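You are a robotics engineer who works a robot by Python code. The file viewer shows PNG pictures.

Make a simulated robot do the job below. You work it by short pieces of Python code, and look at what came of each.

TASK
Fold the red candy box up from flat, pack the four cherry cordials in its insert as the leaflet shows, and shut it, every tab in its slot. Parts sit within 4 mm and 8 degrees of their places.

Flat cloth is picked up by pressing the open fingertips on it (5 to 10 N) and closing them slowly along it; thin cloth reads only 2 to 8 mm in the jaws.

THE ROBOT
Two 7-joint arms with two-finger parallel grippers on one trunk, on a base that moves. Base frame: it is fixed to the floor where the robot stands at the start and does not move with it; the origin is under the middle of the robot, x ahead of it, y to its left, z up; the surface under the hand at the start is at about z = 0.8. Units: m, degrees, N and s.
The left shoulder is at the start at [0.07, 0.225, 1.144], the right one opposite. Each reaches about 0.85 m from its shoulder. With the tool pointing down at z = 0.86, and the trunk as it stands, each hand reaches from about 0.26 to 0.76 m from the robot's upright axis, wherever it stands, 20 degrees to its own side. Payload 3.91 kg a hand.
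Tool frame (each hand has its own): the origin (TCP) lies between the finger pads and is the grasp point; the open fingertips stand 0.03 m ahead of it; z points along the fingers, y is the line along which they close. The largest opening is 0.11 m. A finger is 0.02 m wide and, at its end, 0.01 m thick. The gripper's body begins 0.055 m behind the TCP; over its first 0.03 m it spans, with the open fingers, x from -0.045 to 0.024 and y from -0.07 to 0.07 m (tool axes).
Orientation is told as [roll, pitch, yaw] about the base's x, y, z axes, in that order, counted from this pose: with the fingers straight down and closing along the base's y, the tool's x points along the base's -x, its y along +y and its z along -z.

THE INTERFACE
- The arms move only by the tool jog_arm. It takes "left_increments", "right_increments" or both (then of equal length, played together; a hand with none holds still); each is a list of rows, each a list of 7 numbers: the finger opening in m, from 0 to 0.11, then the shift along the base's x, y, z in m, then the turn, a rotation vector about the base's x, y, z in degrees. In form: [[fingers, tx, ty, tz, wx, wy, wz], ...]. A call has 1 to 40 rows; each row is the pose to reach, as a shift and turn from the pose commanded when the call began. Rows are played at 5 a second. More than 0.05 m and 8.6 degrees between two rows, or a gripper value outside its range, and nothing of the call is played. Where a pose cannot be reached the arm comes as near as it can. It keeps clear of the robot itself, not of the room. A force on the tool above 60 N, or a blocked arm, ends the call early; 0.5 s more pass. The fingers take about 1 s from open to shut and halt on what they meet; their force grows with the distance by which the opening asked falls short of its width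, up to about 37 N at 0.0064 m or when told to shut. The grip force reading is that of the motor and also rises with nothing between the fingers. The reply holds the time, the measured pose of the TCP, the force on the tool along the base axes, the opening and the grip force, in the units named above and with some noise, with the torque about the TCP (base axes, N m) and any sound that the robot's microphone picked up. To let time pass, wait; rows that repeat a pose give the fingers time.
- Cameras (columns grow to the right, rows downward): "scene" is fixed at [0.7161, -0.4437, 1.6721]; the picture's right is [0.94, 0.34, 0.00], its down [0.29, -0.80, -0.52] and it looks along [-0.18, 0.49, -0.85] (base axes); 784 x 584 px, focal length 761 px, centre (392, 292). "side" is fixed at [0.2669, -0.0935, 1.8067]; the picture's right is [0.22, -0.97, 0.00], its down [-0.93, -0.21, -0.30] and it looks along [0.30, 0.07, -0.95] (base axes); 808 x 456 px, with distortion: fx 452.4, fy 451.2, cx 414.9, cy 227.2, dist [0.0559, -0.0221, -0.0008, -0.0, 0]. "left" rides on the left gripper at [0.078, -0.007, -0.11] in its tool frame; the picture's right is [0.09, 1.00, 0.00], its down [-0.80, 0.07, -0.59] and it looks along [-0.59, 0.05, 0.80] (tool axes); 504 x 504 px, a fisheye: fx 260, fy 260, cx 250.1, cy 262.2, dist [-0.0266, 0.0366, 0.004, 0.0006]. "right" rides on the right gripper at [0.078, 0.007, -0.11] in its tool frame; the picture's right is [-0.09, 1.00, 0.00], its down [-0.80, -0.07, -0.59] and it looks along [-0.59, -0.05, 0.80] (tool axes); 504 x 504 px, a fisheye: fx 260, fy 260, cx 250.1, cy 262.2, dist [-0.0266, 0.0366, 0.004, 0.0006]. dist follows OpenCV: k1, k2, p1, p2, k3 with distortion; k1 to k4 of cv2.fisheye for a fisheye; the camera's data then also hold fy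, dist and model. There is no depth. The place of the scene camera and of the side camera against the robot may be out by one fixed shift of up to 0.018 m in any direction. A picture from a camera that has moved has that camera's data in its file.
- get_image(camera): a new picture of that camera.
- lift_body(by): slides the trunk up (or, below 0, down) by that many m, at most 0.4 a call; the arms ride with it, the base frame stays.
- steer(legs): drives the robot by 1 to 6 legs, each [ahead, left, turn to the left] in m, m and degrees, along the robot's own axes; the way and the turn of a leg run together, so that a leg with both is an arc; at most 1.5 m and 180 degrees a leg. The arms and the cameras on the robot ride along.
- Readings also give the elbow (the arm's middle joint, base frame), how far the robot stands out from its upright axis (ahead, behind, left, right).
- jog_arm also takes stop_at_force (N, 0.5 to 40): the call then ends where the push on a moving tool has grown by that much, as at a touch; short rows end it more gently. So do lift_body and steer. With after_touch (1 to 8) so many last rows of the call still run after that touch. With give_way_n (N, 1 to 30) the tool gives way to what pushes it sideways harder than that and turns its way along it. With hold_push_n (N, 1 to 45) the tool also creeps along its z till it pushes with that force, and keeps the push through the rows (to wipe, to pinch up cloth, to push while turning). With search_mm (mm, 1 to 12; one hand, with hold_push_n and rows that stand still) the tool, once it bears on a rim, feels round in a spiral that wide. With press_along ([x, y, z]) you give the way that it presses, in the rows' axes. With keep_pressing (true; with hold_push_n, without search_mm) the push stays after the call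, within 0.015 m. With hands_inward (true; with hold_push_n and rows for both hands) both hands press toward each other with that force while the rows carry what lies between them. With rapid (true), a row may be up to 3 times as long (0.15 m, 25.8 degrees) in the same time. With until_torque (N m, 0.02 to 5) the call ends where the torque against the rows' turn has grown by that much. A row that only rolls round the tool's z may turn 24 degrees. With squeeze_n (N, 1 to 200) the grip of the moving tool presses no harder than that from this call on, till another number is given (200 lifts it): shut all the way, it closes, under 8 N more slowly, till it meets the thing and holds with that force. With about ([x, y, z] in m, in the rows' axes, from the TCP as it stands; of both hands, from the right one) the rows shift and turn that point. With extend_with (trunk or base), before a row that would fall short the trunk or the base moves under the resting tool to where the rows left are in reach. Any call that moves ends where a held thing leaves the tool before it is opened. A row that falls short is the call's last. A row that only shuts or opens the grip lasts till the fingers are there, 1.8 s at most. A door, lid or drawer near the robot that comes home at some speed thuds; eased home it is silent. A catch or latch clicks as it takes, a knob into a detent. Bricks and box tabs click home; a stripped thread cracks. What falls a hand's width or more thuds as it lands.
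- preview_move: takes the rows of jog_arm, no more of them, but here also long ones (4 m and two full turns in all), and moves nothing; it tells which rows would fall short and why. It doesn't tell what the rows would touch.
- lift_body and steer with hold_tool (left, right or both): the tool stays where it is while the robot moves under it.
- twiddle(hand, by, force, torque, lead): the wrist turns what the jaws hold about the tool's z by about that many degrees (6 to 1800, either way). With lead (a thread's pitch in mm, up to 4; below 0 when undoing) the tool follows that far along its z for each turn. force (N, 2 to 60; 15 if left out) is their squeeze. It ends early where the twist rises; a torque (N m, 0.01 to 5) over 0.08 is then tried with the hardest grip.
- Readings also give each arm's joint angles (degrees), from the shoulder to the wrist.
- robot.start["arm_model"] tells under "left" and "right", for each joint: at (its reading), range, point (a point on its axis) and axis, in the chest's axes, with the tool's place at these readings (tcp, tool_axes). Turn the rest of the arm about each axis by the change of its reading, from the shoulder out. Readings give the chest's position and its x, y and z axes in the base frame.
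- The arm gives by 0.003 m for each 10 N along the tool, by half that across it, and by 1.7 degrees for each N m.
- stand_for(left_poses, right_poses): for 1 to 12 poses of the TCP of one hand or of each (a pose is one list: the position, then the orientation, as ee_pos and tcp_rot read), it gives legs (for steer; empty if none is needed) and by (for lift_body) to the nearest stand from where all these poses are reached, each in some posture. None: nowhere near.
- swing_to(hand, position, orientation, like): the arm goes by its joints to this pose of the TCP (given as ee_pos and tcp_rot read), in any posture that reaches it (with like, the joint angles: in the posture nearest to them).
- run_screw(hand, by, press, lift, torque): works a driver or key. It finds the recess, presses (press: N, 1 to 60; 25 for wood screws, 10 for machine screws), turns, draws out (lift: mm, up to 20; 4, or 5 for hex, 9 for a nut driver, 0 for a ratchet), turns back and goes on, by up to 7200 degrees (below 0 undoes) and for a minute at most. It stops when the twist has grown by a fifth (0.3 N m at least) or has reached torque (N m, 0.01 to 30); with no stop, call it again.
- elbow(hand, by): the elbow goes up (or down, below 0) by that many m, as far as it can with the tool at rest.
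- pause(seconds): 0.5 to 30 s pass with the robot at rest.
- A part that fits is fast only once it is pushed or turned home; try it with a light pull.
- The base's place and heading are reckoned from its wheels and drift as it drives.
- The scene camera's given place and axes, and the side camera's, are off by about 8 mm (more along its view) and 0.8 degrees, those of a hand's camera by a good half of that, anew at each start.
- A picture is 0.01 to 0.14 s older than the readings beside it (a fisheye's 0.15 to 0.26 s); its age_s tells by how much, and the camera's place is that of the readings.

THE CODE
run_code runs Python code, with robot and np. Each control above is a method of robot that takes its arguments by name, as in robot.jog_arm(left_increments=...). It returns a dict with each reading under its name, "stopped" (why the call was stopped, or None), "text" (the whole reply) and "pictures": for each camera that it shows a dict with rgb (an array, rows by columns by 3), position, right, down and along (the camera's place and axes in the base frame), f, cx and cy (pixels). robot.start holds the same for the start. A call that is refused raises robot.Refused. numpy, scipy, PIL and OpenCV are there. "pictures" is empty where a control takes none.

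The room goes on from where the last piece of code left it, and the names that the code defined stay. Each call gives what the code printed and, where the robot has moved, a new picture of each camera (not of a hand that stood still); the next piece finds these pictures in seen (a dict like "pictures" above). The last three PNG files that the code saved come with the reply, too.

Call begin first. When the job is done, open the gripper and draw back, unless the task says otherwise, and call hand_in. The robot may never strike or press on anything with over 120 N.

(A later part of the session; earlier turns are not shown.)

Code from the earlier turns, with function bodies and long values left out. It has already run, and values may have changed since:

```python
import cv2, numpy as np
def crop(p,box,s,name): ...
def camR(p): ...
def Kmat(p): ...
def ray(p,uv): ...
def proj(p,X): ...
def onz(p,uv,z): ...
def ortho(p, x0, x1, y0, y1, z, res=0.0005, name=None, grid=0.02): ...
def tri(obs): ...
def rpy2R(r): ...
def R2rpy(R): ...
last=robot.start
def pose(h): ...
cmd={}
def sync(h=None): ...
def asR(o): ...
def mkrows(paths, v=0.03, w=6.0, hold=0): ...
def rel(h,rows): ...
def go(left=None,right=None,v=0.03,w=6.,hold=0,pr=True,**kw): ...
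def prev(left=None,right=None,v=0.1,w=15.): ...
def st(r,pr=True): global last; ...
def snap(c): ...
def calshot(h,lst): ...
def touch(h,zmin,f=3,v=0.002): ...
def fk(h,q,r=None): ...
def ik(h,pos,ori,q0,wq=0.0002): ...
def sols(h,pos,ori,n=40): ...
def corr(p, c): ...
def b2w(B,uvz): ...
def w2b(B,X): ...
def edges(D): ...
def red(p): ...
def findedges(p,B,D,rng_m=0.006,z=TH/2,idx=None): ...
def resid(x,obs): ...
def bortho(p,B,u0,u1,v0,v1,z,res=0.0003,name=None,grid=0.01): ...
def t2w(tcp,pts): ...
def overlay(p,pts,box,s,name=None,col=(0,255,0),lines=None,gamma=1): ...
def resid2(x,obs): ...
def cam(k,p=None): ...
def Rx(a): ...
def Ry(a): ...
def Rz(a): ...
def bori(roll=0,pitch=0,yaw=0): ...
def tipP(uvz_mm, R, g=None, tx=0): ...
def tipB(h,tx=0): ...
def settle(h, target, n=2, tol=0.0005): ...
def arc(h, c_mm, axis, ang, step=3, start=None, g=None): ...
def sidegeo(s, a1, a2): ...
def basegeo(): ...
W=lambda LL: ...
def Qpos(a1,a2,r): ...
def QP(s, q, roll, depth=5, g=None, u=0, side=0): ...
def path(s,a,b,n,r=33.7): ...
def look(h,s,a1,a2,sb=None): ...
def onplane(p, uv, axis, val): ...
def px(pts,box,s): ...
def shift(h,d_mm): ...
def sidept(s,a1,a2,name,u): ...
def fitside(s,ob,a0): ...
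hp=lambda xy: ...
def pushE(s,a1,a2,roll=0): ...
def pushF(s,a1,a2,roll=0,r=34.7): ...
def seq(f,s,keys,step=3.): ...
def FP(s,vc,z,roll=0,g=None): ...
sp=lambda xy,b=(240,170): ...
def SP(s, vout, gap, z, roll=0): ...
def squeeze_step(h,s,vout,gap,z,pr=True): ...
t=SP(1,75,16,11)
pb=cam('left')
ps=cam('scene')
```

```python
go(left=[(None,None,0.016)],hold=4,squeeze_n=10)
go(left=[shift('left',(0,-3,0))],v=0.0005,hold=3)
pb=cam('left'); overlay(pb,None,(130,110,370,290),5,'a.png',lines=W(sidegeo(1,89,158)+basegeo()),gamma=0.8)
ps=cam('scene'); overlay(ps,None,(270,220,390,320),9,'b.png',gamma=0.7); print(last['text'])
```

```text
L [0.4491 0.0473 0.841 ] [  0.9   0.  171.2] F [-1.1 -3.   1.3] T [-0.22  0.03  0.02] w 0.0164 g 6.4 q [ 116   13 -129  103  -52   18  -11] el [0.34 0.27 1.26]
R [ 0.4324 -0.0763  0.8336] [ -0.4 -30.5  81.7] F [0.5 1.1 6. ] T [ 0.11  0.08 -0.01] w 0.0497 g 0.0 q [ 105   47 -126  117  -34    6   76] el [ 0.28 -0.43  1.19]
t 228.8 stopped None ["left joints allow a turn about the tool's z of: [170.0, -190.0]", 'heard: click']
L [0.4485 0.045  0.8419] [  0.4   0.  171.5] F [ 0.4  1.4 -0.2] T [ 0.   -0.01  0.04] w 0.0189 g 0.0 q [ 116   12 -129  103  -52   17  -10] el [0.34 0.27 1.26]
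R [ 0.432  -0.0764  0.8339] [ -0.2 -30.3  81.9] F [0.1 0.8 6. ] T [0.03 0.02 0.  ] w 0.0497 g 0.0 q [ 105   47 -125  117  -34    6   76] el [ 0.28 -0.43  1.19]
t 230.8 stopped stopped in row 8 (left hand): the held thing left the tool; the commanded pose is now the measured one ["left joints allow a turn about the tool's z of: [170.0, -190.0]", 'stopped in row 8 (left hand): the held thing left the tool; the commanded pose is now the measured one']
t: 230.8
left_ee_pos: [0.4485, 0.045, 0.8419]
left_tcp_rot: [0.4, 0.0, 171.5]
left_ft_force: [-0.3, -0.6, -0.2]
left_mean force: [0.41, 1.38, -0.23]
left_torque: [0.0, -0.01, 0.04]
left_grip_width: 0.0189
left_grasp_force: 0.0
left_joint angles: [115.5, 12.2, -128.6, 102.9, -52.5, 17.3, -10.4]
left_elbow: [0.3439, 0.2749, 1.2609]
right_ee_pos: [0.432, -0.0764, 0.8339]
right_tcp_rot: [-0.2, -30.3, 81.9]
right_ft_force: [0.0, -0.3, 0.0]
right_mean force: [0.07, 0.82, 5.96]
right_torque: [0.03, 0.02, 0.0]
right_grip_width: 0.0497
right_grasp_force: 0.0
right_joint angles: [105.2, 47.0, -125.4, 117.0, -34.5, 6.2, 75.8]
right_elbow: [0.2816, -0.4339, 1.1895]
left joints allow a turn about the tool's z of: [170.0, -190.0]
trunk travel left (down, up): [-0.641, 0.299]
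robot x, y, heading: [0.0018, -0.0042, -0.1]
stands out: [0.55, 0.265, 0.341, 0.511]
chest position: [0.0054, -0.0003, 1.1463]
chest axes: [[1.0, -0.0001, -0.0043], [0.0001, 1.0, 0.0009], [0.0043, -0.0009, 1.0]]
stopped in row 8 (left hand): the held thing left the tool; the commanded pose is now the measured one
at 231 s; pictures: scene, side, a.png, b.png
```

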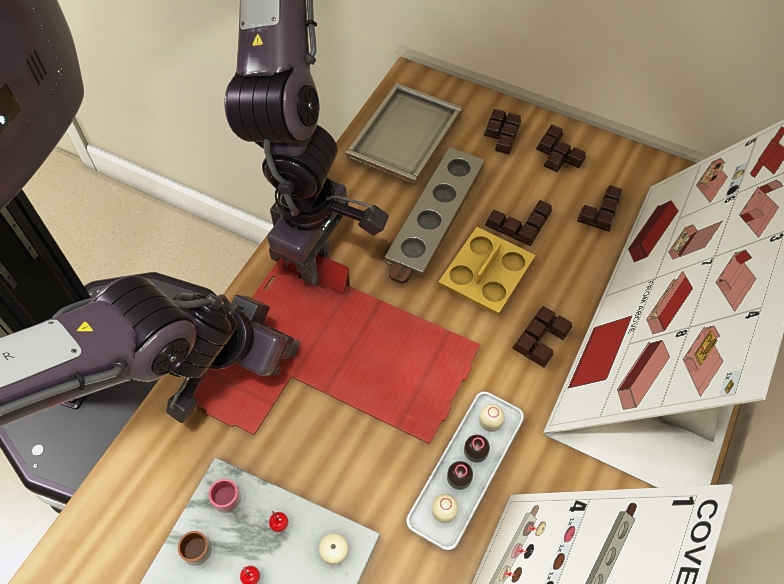

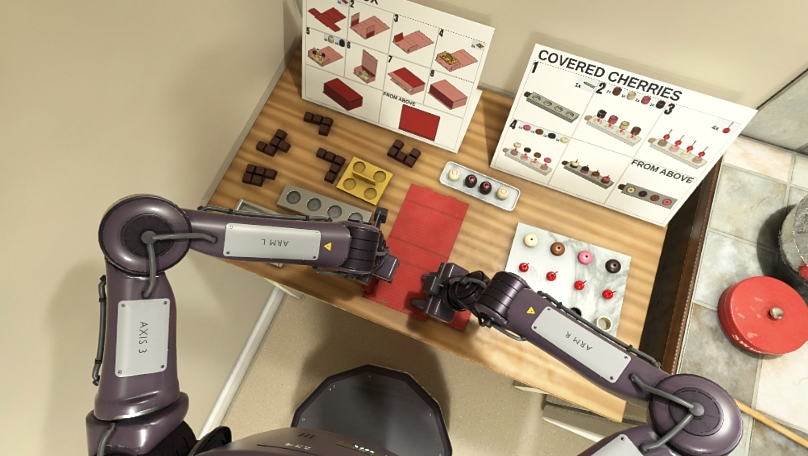

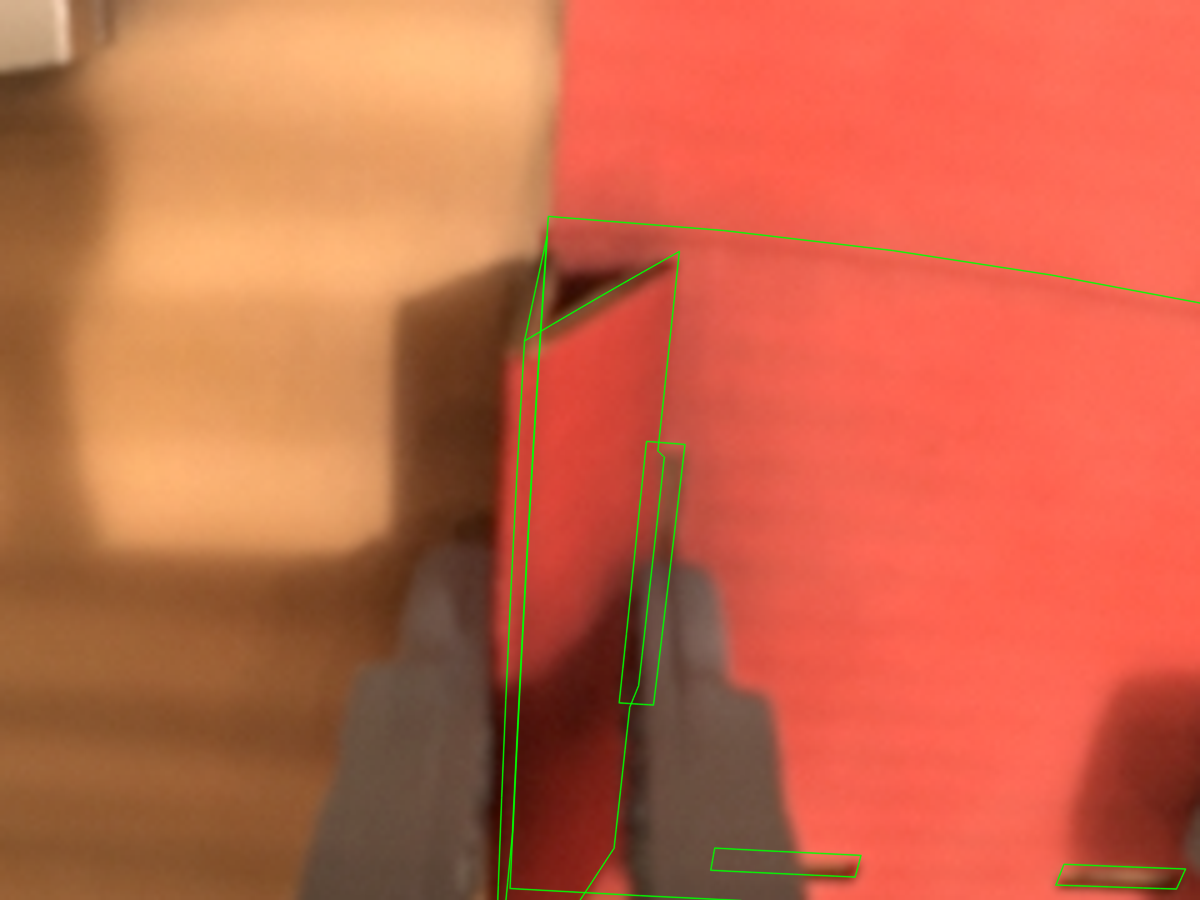

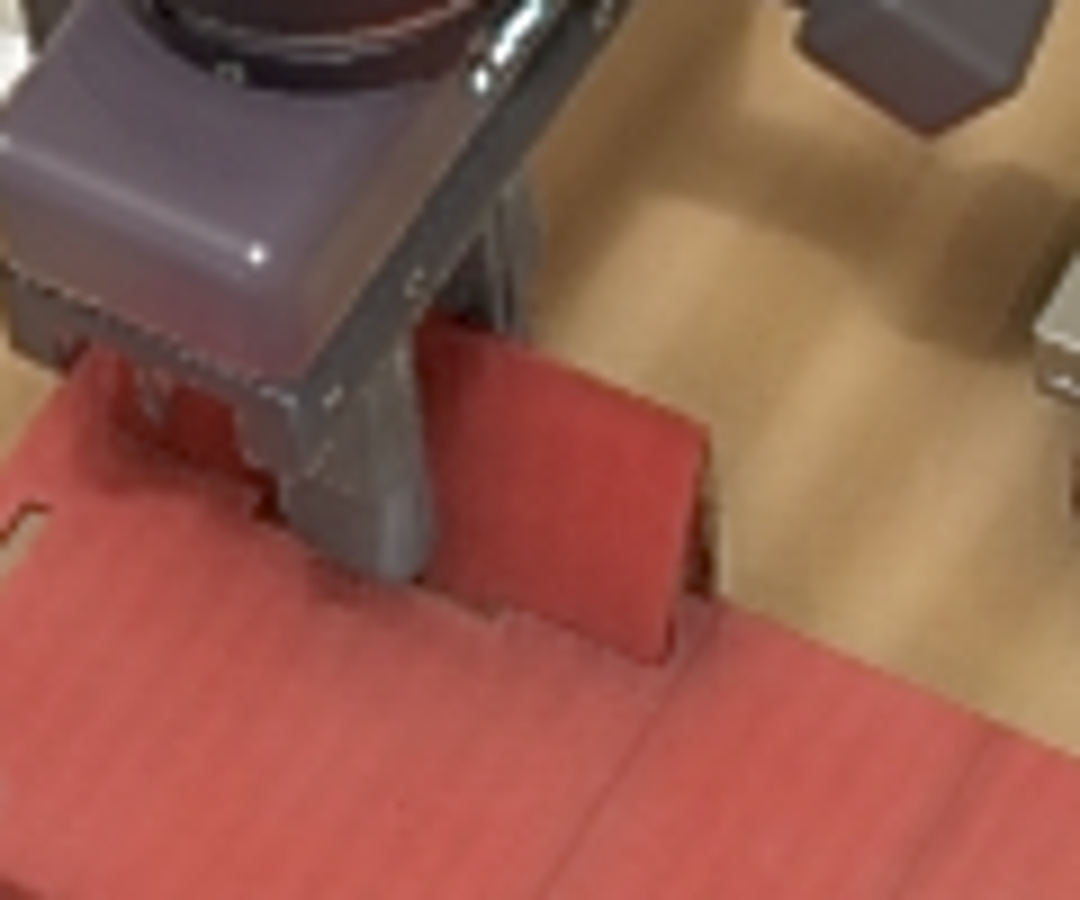

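```python
go(left=[(None,None,0.04)],hold=4,squeeze_n=200)
go(left=[shift('left',(0,0,60))],v=0.01,hold=1,pr=False)
go(right=[shift('right',(0,0,30))],v=0.008,hold=0,pr=False)
go(left=[tipP((0,90,110),bori(0,0,-90),0.05)],right=[tipP((0,-120,110),bori(0,0,90),0.106)],hold=3)
ps=cam('scene'); pr_=cam('right'); pl_=cam('left')
overlay(ps,None,(170,210,400,450),5,'a.png',lines=W(sidegeo(1,90,158)+sidegeo(-1,0,0)+basegeo()),gamma=0.8)
overlay(ps,None,(250,230,370,320),10,'b.png',gamma=0.8)
overlay(pr_,None,(110,130,390,310),4.5,'c.png',lines=W(sidegeo(1,90,158)+sidegeo(-1,0,0)+basegeo()),gamma=0.8);
```

```text
L [0.4483 0.0449 0.8424] [  0.4   0.  171.5] F [-0.2 -0.1 -0. ] T [0.01 0.   0.  ] w 0.0399 g 0.1 q [ 116   12 -128  103  -53   17  -10] el [0.34 0.27 1.26]
R [ 0.432  -0.0762  0.834 ] [ -0.3 -30.3  81.9] F [-0.   0.1 -0.1] T [ 0.02  0.01 -0.03] w 0.0497 g 0.0 q [ 105   47 -125  117  -34    6   76] el [ 0.28 -0.43  1.19]
t 232.5 stopped None ["left joints allow a turn about the tool's z of: [170.0, -190.0]"]
L [0.4509 0.0676 0.9388] [  0.1   0.2 -98.5] F [-0.  -0.1 -0.1] T [-0.03  0.03  0.01] w 0.05 g 0.0 q [ 118   22 -113  105  -72   22   72] el [0.33 0.32 1.28]
R [ 0.4228 -0.1405  0.944 ] [ 0.  -0.1 81.7] F [-0.  -0.1  0.2] T [ 0.01 -0.04  0.02] w 0.1059 g 0.0 q [ 127   35 -121  118  -68   22   87] el [ 0.28 -0.38  1.29]
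t 240.6 stopped None ["left joints allow a turn about the tool's z of: [260.0, -100.0]", "right joints allow a turn about the tool's z of: [90.0, -260.0]"]
at 241 s; pictures: scene, right, left, side, a.png, b.png, c.png
```

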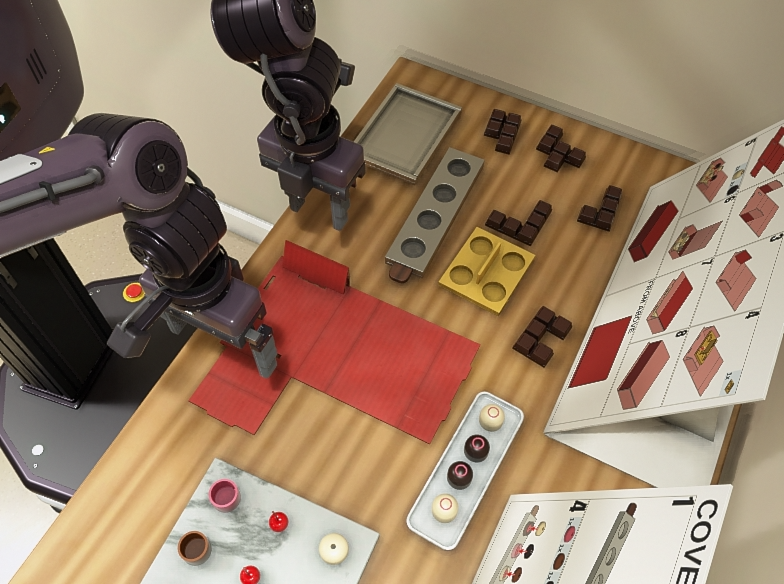

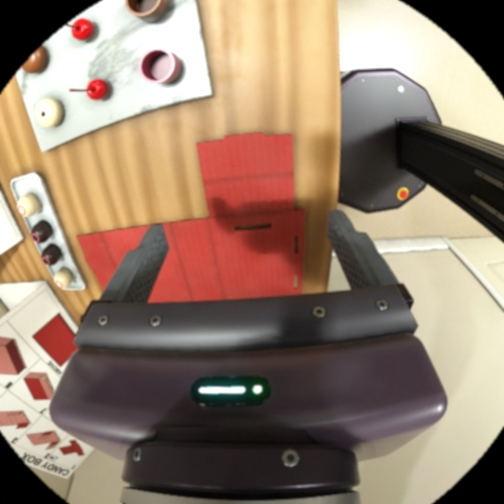

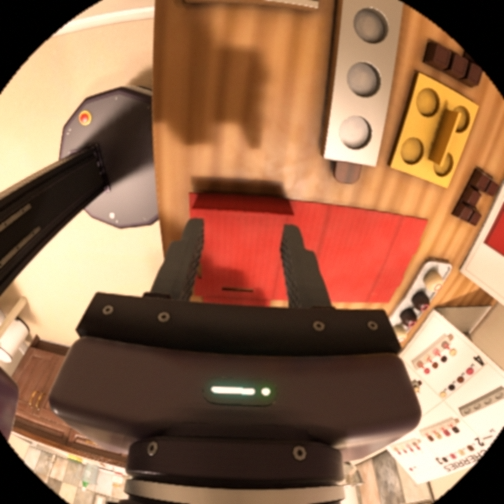

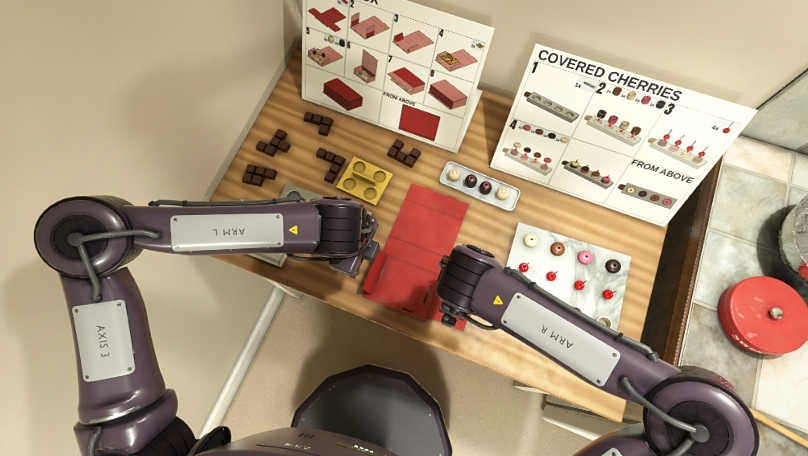

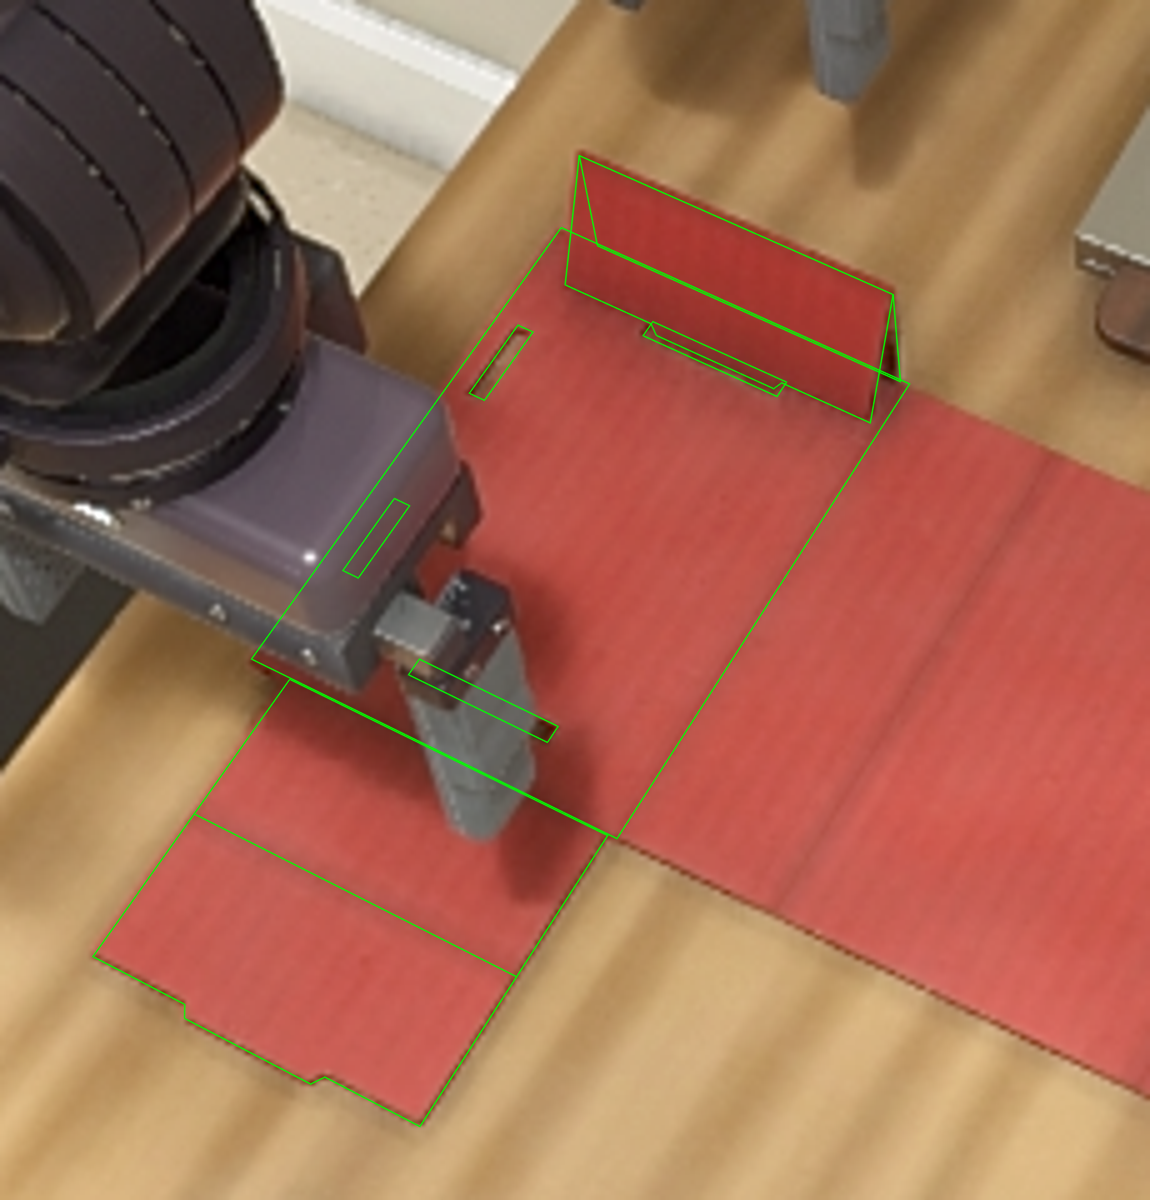

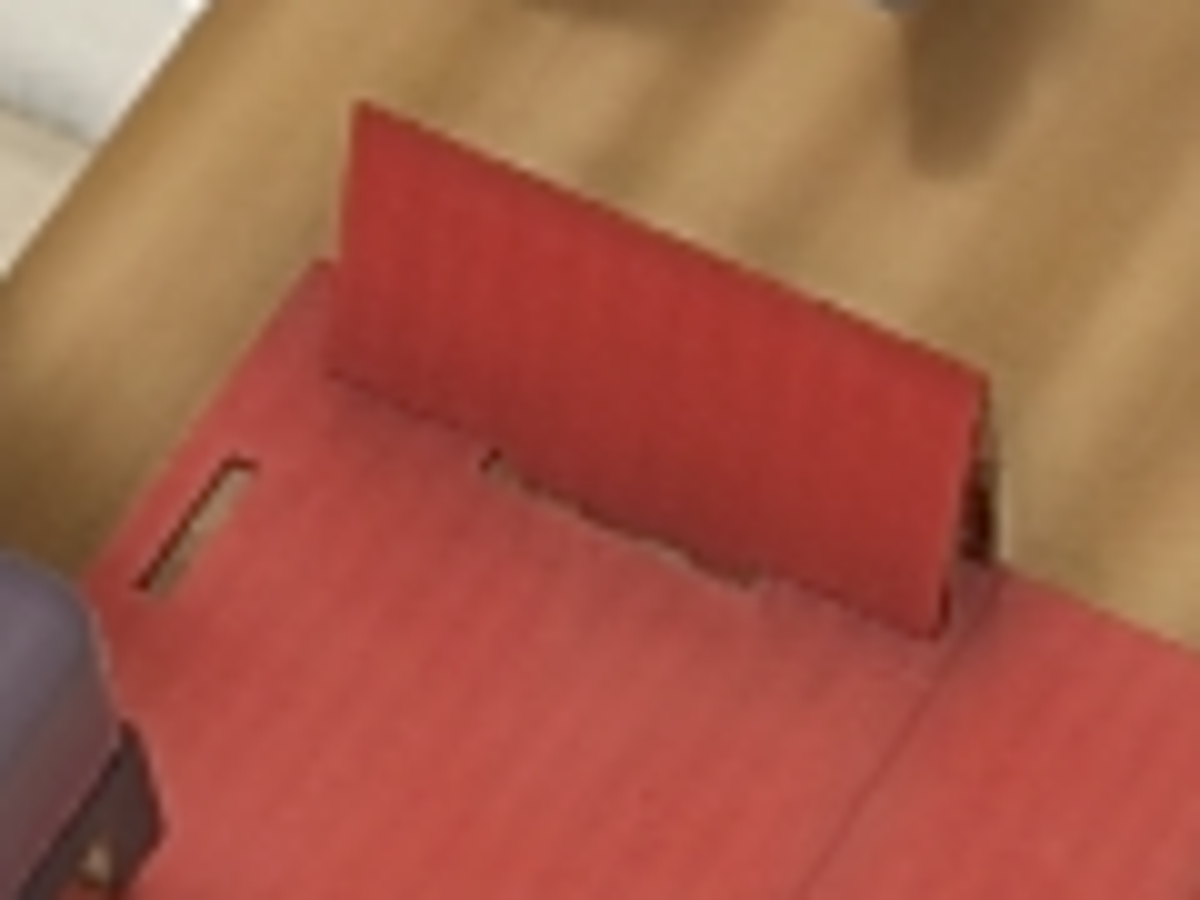

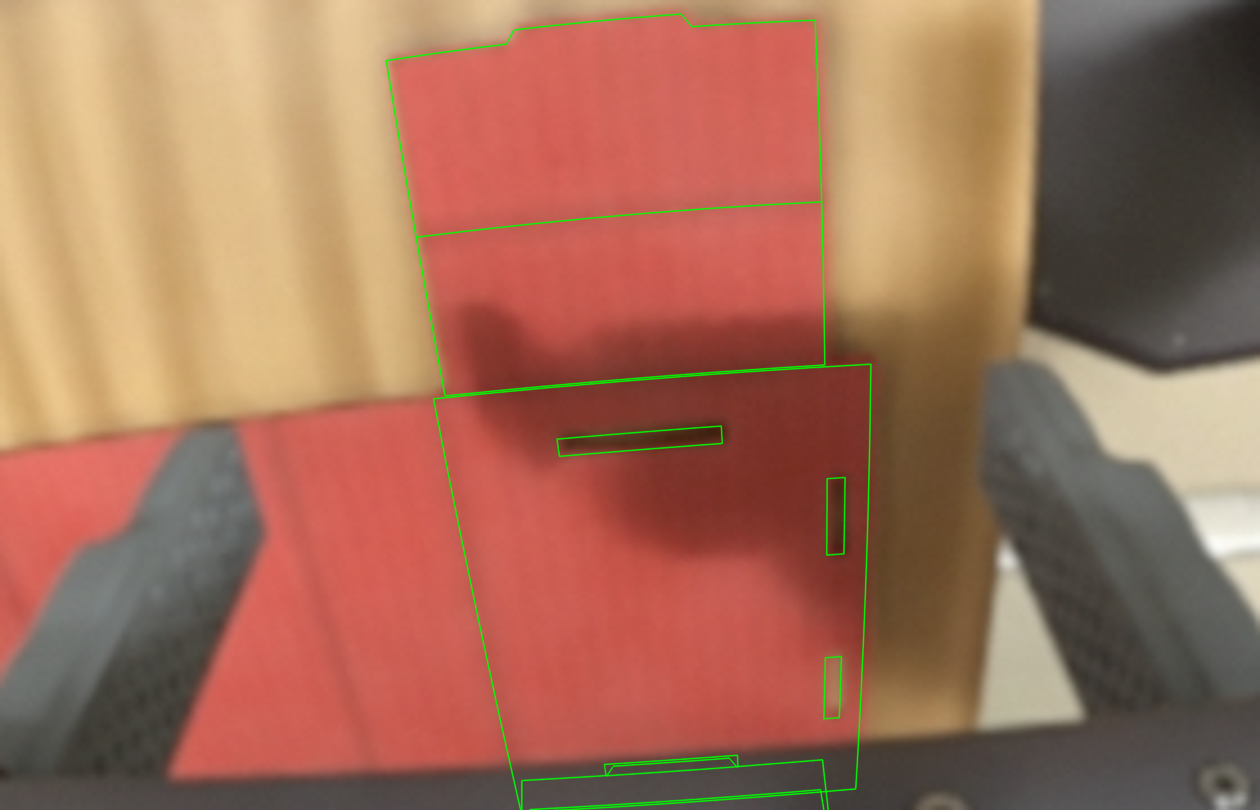

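```python
sync(); off=np.array([0.,0.]); U=0.
RLh=bori(-30,0,-90); RRv=bori(0,0,90)
go(left=[tipP((0,55,85),RLh,0.05),tipP((0,32,25),RLh,0.05)],right=[tipP((0,-111,60),RRv,0.104),tipP((0,-111,12),RRv,0.104)],v=0.015,hold=2)
print(tipB('left'),tipB('right'))
r=touch('right',0.826,f=3,v=0.001); print(tipB('right'))
p=cam('right'); overlay(p,None,(120,120,380,300),5,'a.png',lines=W(sidegeo(-1,0,0)+basegeo()));
```

```text
L [0.4459 0.0254 0.8511] [ -0.1 -29.9 -98.4] F [ 0.2  0.2 -0.2] T [0.   0.   0.03] w 0.05 g 0.1 q [  98   37 -112  106  -46   16   63] el [0.32 0.39 1.17]
R [ 0.4224 -0.1308  0.8428] [ 0.1  0.  81.8] F [ 0.3  0.1 -0.1] T [-0.02 -0.01 -0.03] w 0.104 g 0.1 q [ 115   30 -128  114  -60   10   88] el [ 0.32 -0.36  1.25]
t 243.3 stopped None ["left joints allow a turn about the tool's z of: [250.0, -120.0]", "right joints allow a turn about the tool's z of: [90.0, -260.0]"]
[ 0.1 33.  24.8] [  -0.4 -110.    12.5]
STOP stopped in row 16 (right hand): the force on the tool changed by as much as was asked; the commanded pose now lies on the row's line, as far along as the tool got
touch right [0.4208, -0.13, 0.8314] [0.0, 0.0, 81.7] [-0.24, -0.5, 0.87]
[  -2.1 -109.5    1.1]
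at 248 s; pictures: scene, right, left, side, a.png
```

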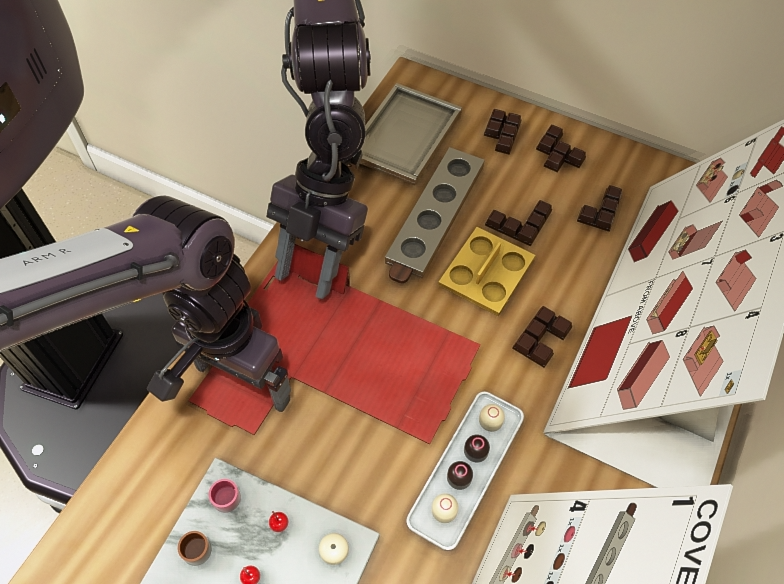

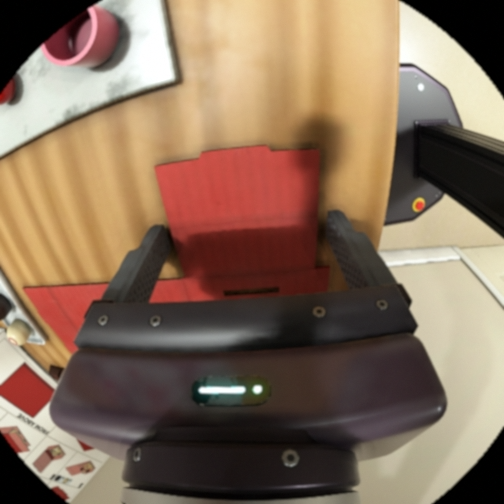

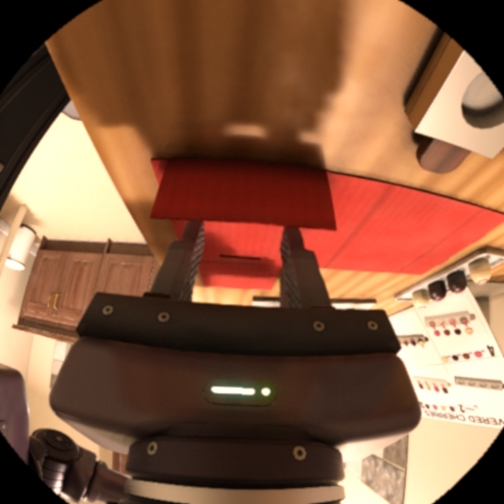

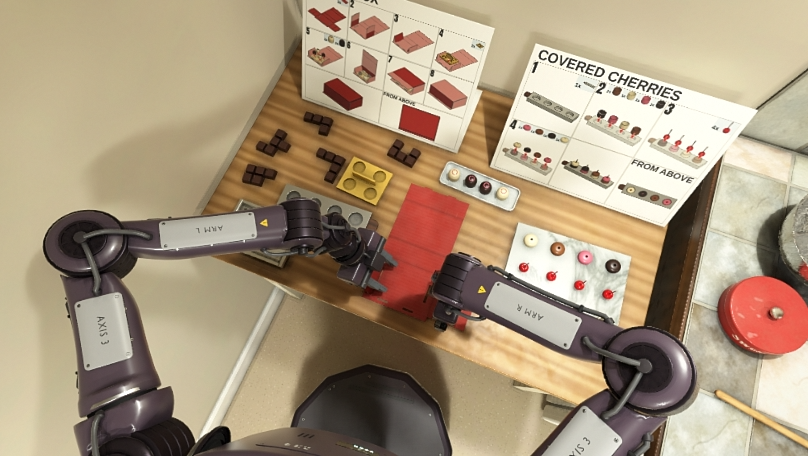

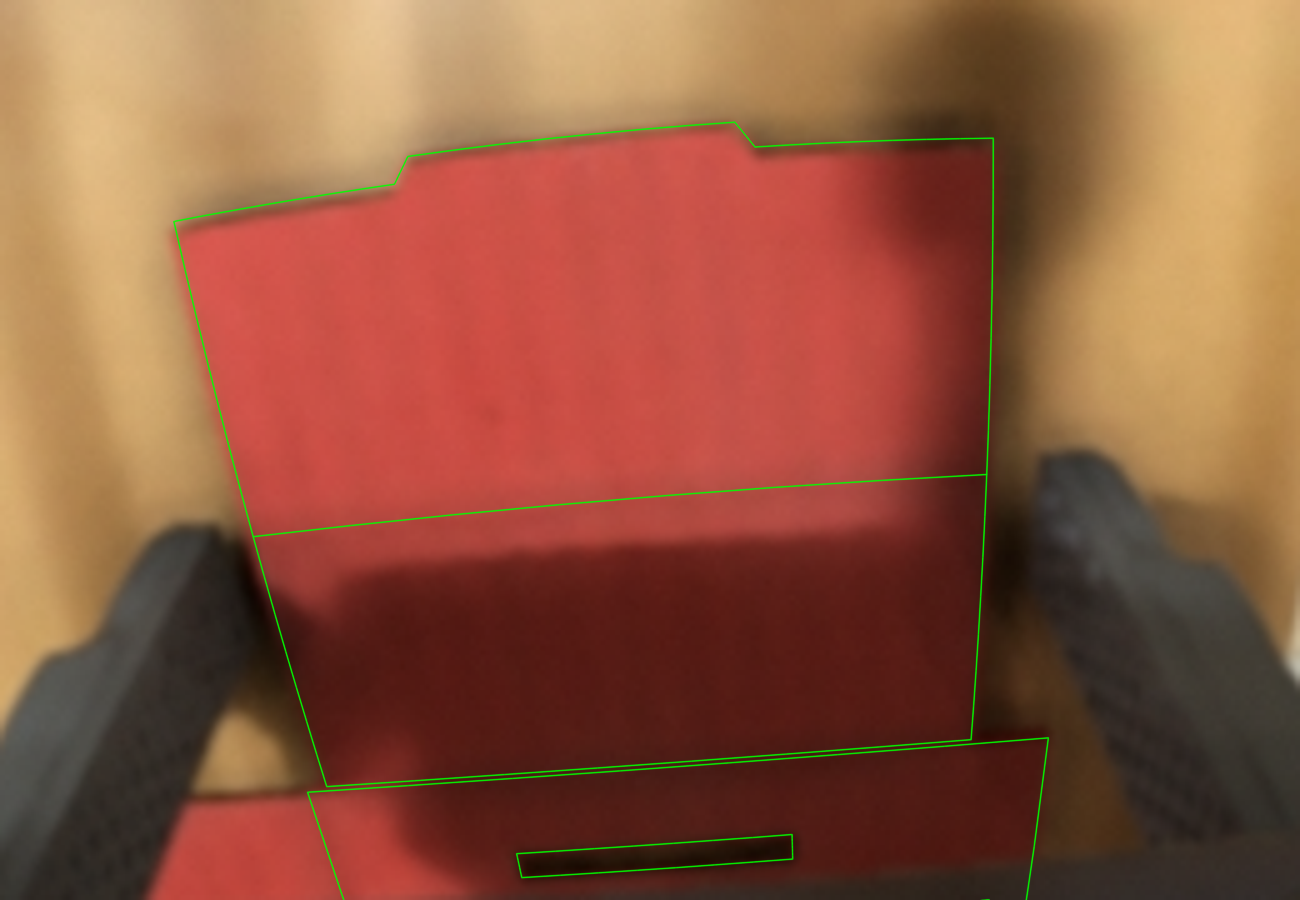

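```python
go(right=[shift('right',(0,0,1)),],pr=False); go(right=[shift('right',(1.3,0,0))],pr=False); go(right=[shift('right',(0,0,-1.7))],hold=2)
go(right=[(None,None,0.099),(None,None,0.085)],hold=5,squeeze_n=10)
go(left=[tipP((0,32,13),RLh,0.05)],v=0.01,pr=False)
r=touch('left',cmd['left'][0][2]-0.012,f=3,v=0.0015); print(tipB('left'))
go(left=[shift('left',(0,0,-3))],v=0.001,hold=2)
prev(right=arc('right',(0,-74,1),(1,0,0),-40,4))
```

```text
L [0.446  0.0257 0.8512] [ -0.2 -29.9 -98.3] F [0.3 0.3 0.1] T [-0.03  0.03  0.  ] w 0.05 g 0.0 q [  98   37 -112  106  -46   16   63] el [0.32 0.39 1.18]
R [ 0.4234 -0.1311  0.8298] [ 0.   0.1 81.7] F [-0.4  0.1  1.6] T [ 0.   -0.04 -0.02] w 0.1039 g 0.0 q [ 113   30 -128  113  -59    8   87] el [ 0.32 -0.36  1.24]
t 249.4 stopped None ["right joints allow a turn about the tool's z of: [90.0, -260.0]"]
L [0.446  0.0256 0.8512] [ -0.2 -29.9 -98.3] F [0.2 0.2 0. ] T [ 0.   -0.01  0.04] w 0.05 g 0.1 q [  98   37 -112  106  -46   16   63] el [0.32 0.39 1.18]
R [ 0.4236 -0.1316  0.8298] [ 0.   0.1 81.7] F [-0.   0.3  2. ] T [ 0.   -0.12  0.  ] w 0.0934 g 6.2 q [ 113   30 -128  113  -59    8   87] el [ 0.32 -0.36  1.24]
t 252.0 stopped None ["right joints allow a turn about the tool's z of: [90.0, -260.0]"]
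STOP stopped in row 7 (left hand): the force on the tool changed by as much as was asked; the commanded pose now lies on the row's line, as far along as the tool got
touch left [0.4458, 0.024, 0.8344] [-0.2, -29.9, -98.3] [0.35, -0.1, -0.09]
[ 0.2 31.6  8.1]
L [0.4458 0.0245 0.8339] [  0.  -30.1 -98.5] F [0.1 0.3 5.4] T [-0.02  0.02  0.  ] w 0.05 g 0.1 q [  95   37 -112  105  -44   14   62] el [0.33 0.39 1.16]
R [ 0.4235 -0.1316  0.8298] [ 0.   0.1 81.7] F [1.3 0.3 1.9] T [ 0.01 -0.02 -0.04] w 0.0934 g 6.3 q [ 113   30 -128  113  -59    8   87] el [ 0.32 -0.36  1.24]
t 257.1 stopped None ["left joints allow a turn about the tool's z of: [250.0, -120.0]"]
every row is in reach
at 257 s; pictures: scene, right, left, side
```

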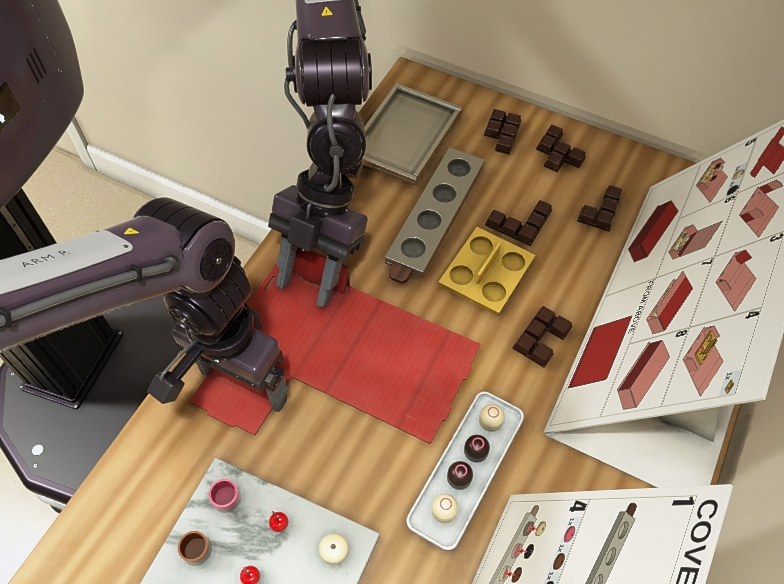

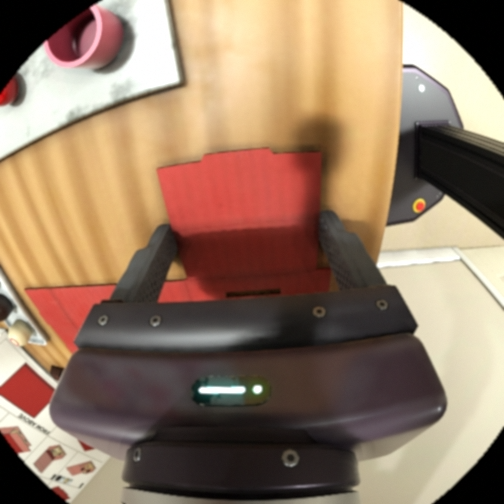

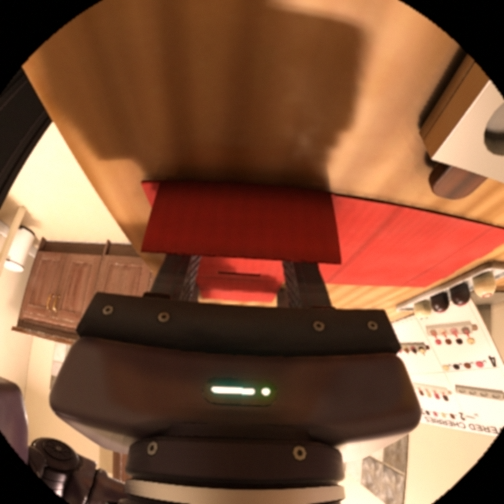

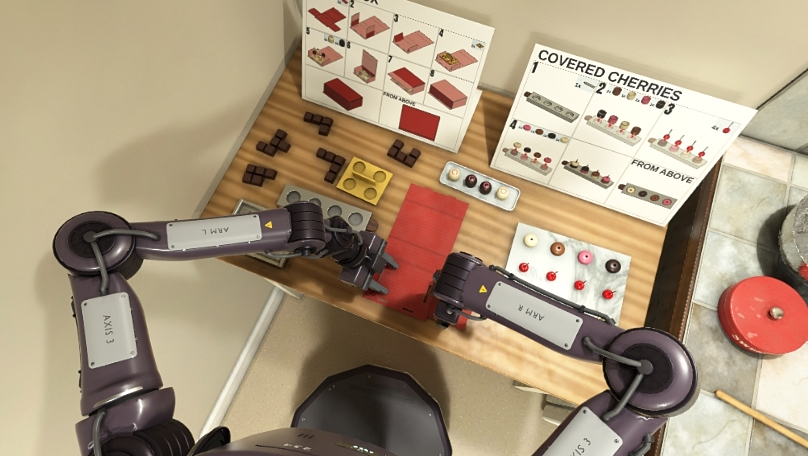

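```python
go(right=[(None,None,0.08)],hold=3,squeeze_n=14,pr=False)
go(right=arc('right',(0,-74,1),(1,0,0),-40,2),hold=2)
pa=cam('right'); overlay(pa,None,(110,130,390,310),4.5,'c.png',lines=W(sidegeo(-1,40,0)+basegeo()),gamma=0.8)
go(right=[(None,None,0.106)],hold=5,pr=False)
go(right=[tipP((0,-112,50),bori(-20,0,90),0.106),tipP((0,-150,70),bori(20,0,90),0.106)],v=0.015,hold=2)
pb,ps=look('right',-1,15,0);
```

```text
L [0.4458 0.025  0.8344] [  0.  -30.1 -98.5] F [0.3 2.1 6. ] T [0.01 0.   0.04] w 0.0499 g 0.1 q [  95   37 -112  105  -44   14   62] el [0.32 0.39 1.16]
R [ 0.4272 -0.1059  0.8463] [-0.1 38.7 81.5] F [ 0.6 -2.6 -0.9] T [ 0.    0.   -0.04] w 0.0931 g 11.2 q [ 113  -14 -138   88  -80   32   92] el [ 0.34 -0.14  1.25]
t 263.4 stopped None ["right joints allow a turn about the tool's z of: [80.0, 0.0]"]
L [0.4464 0.0247 0.8344] [  0.  -29.9 -98.4] F [-0.1  1.4  5.8] T [-0.04  0.    0.04] w 0.0499 g 0.0 q [  95   37 -112  105  -44   15   62] el [0.32 0.39 1.16]
R [ 0.4159 -0.1825  0.8973] [ -0.4 -21.3  81.7] F [-0.2 -0.4  0.1] T [-0.02  0.01  0.  ] w 0.1061 g 0.0 q [ 121   63 -126  124  -55   14   70] el [ 0.21 -0.48  1.21]
t 268.0 stopped None ["right joints allow a turn about the tool's z of: [100.0, -240.0]"]
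at 268 s; pictures: scene, right, side, c.png, a.png, b.png
```

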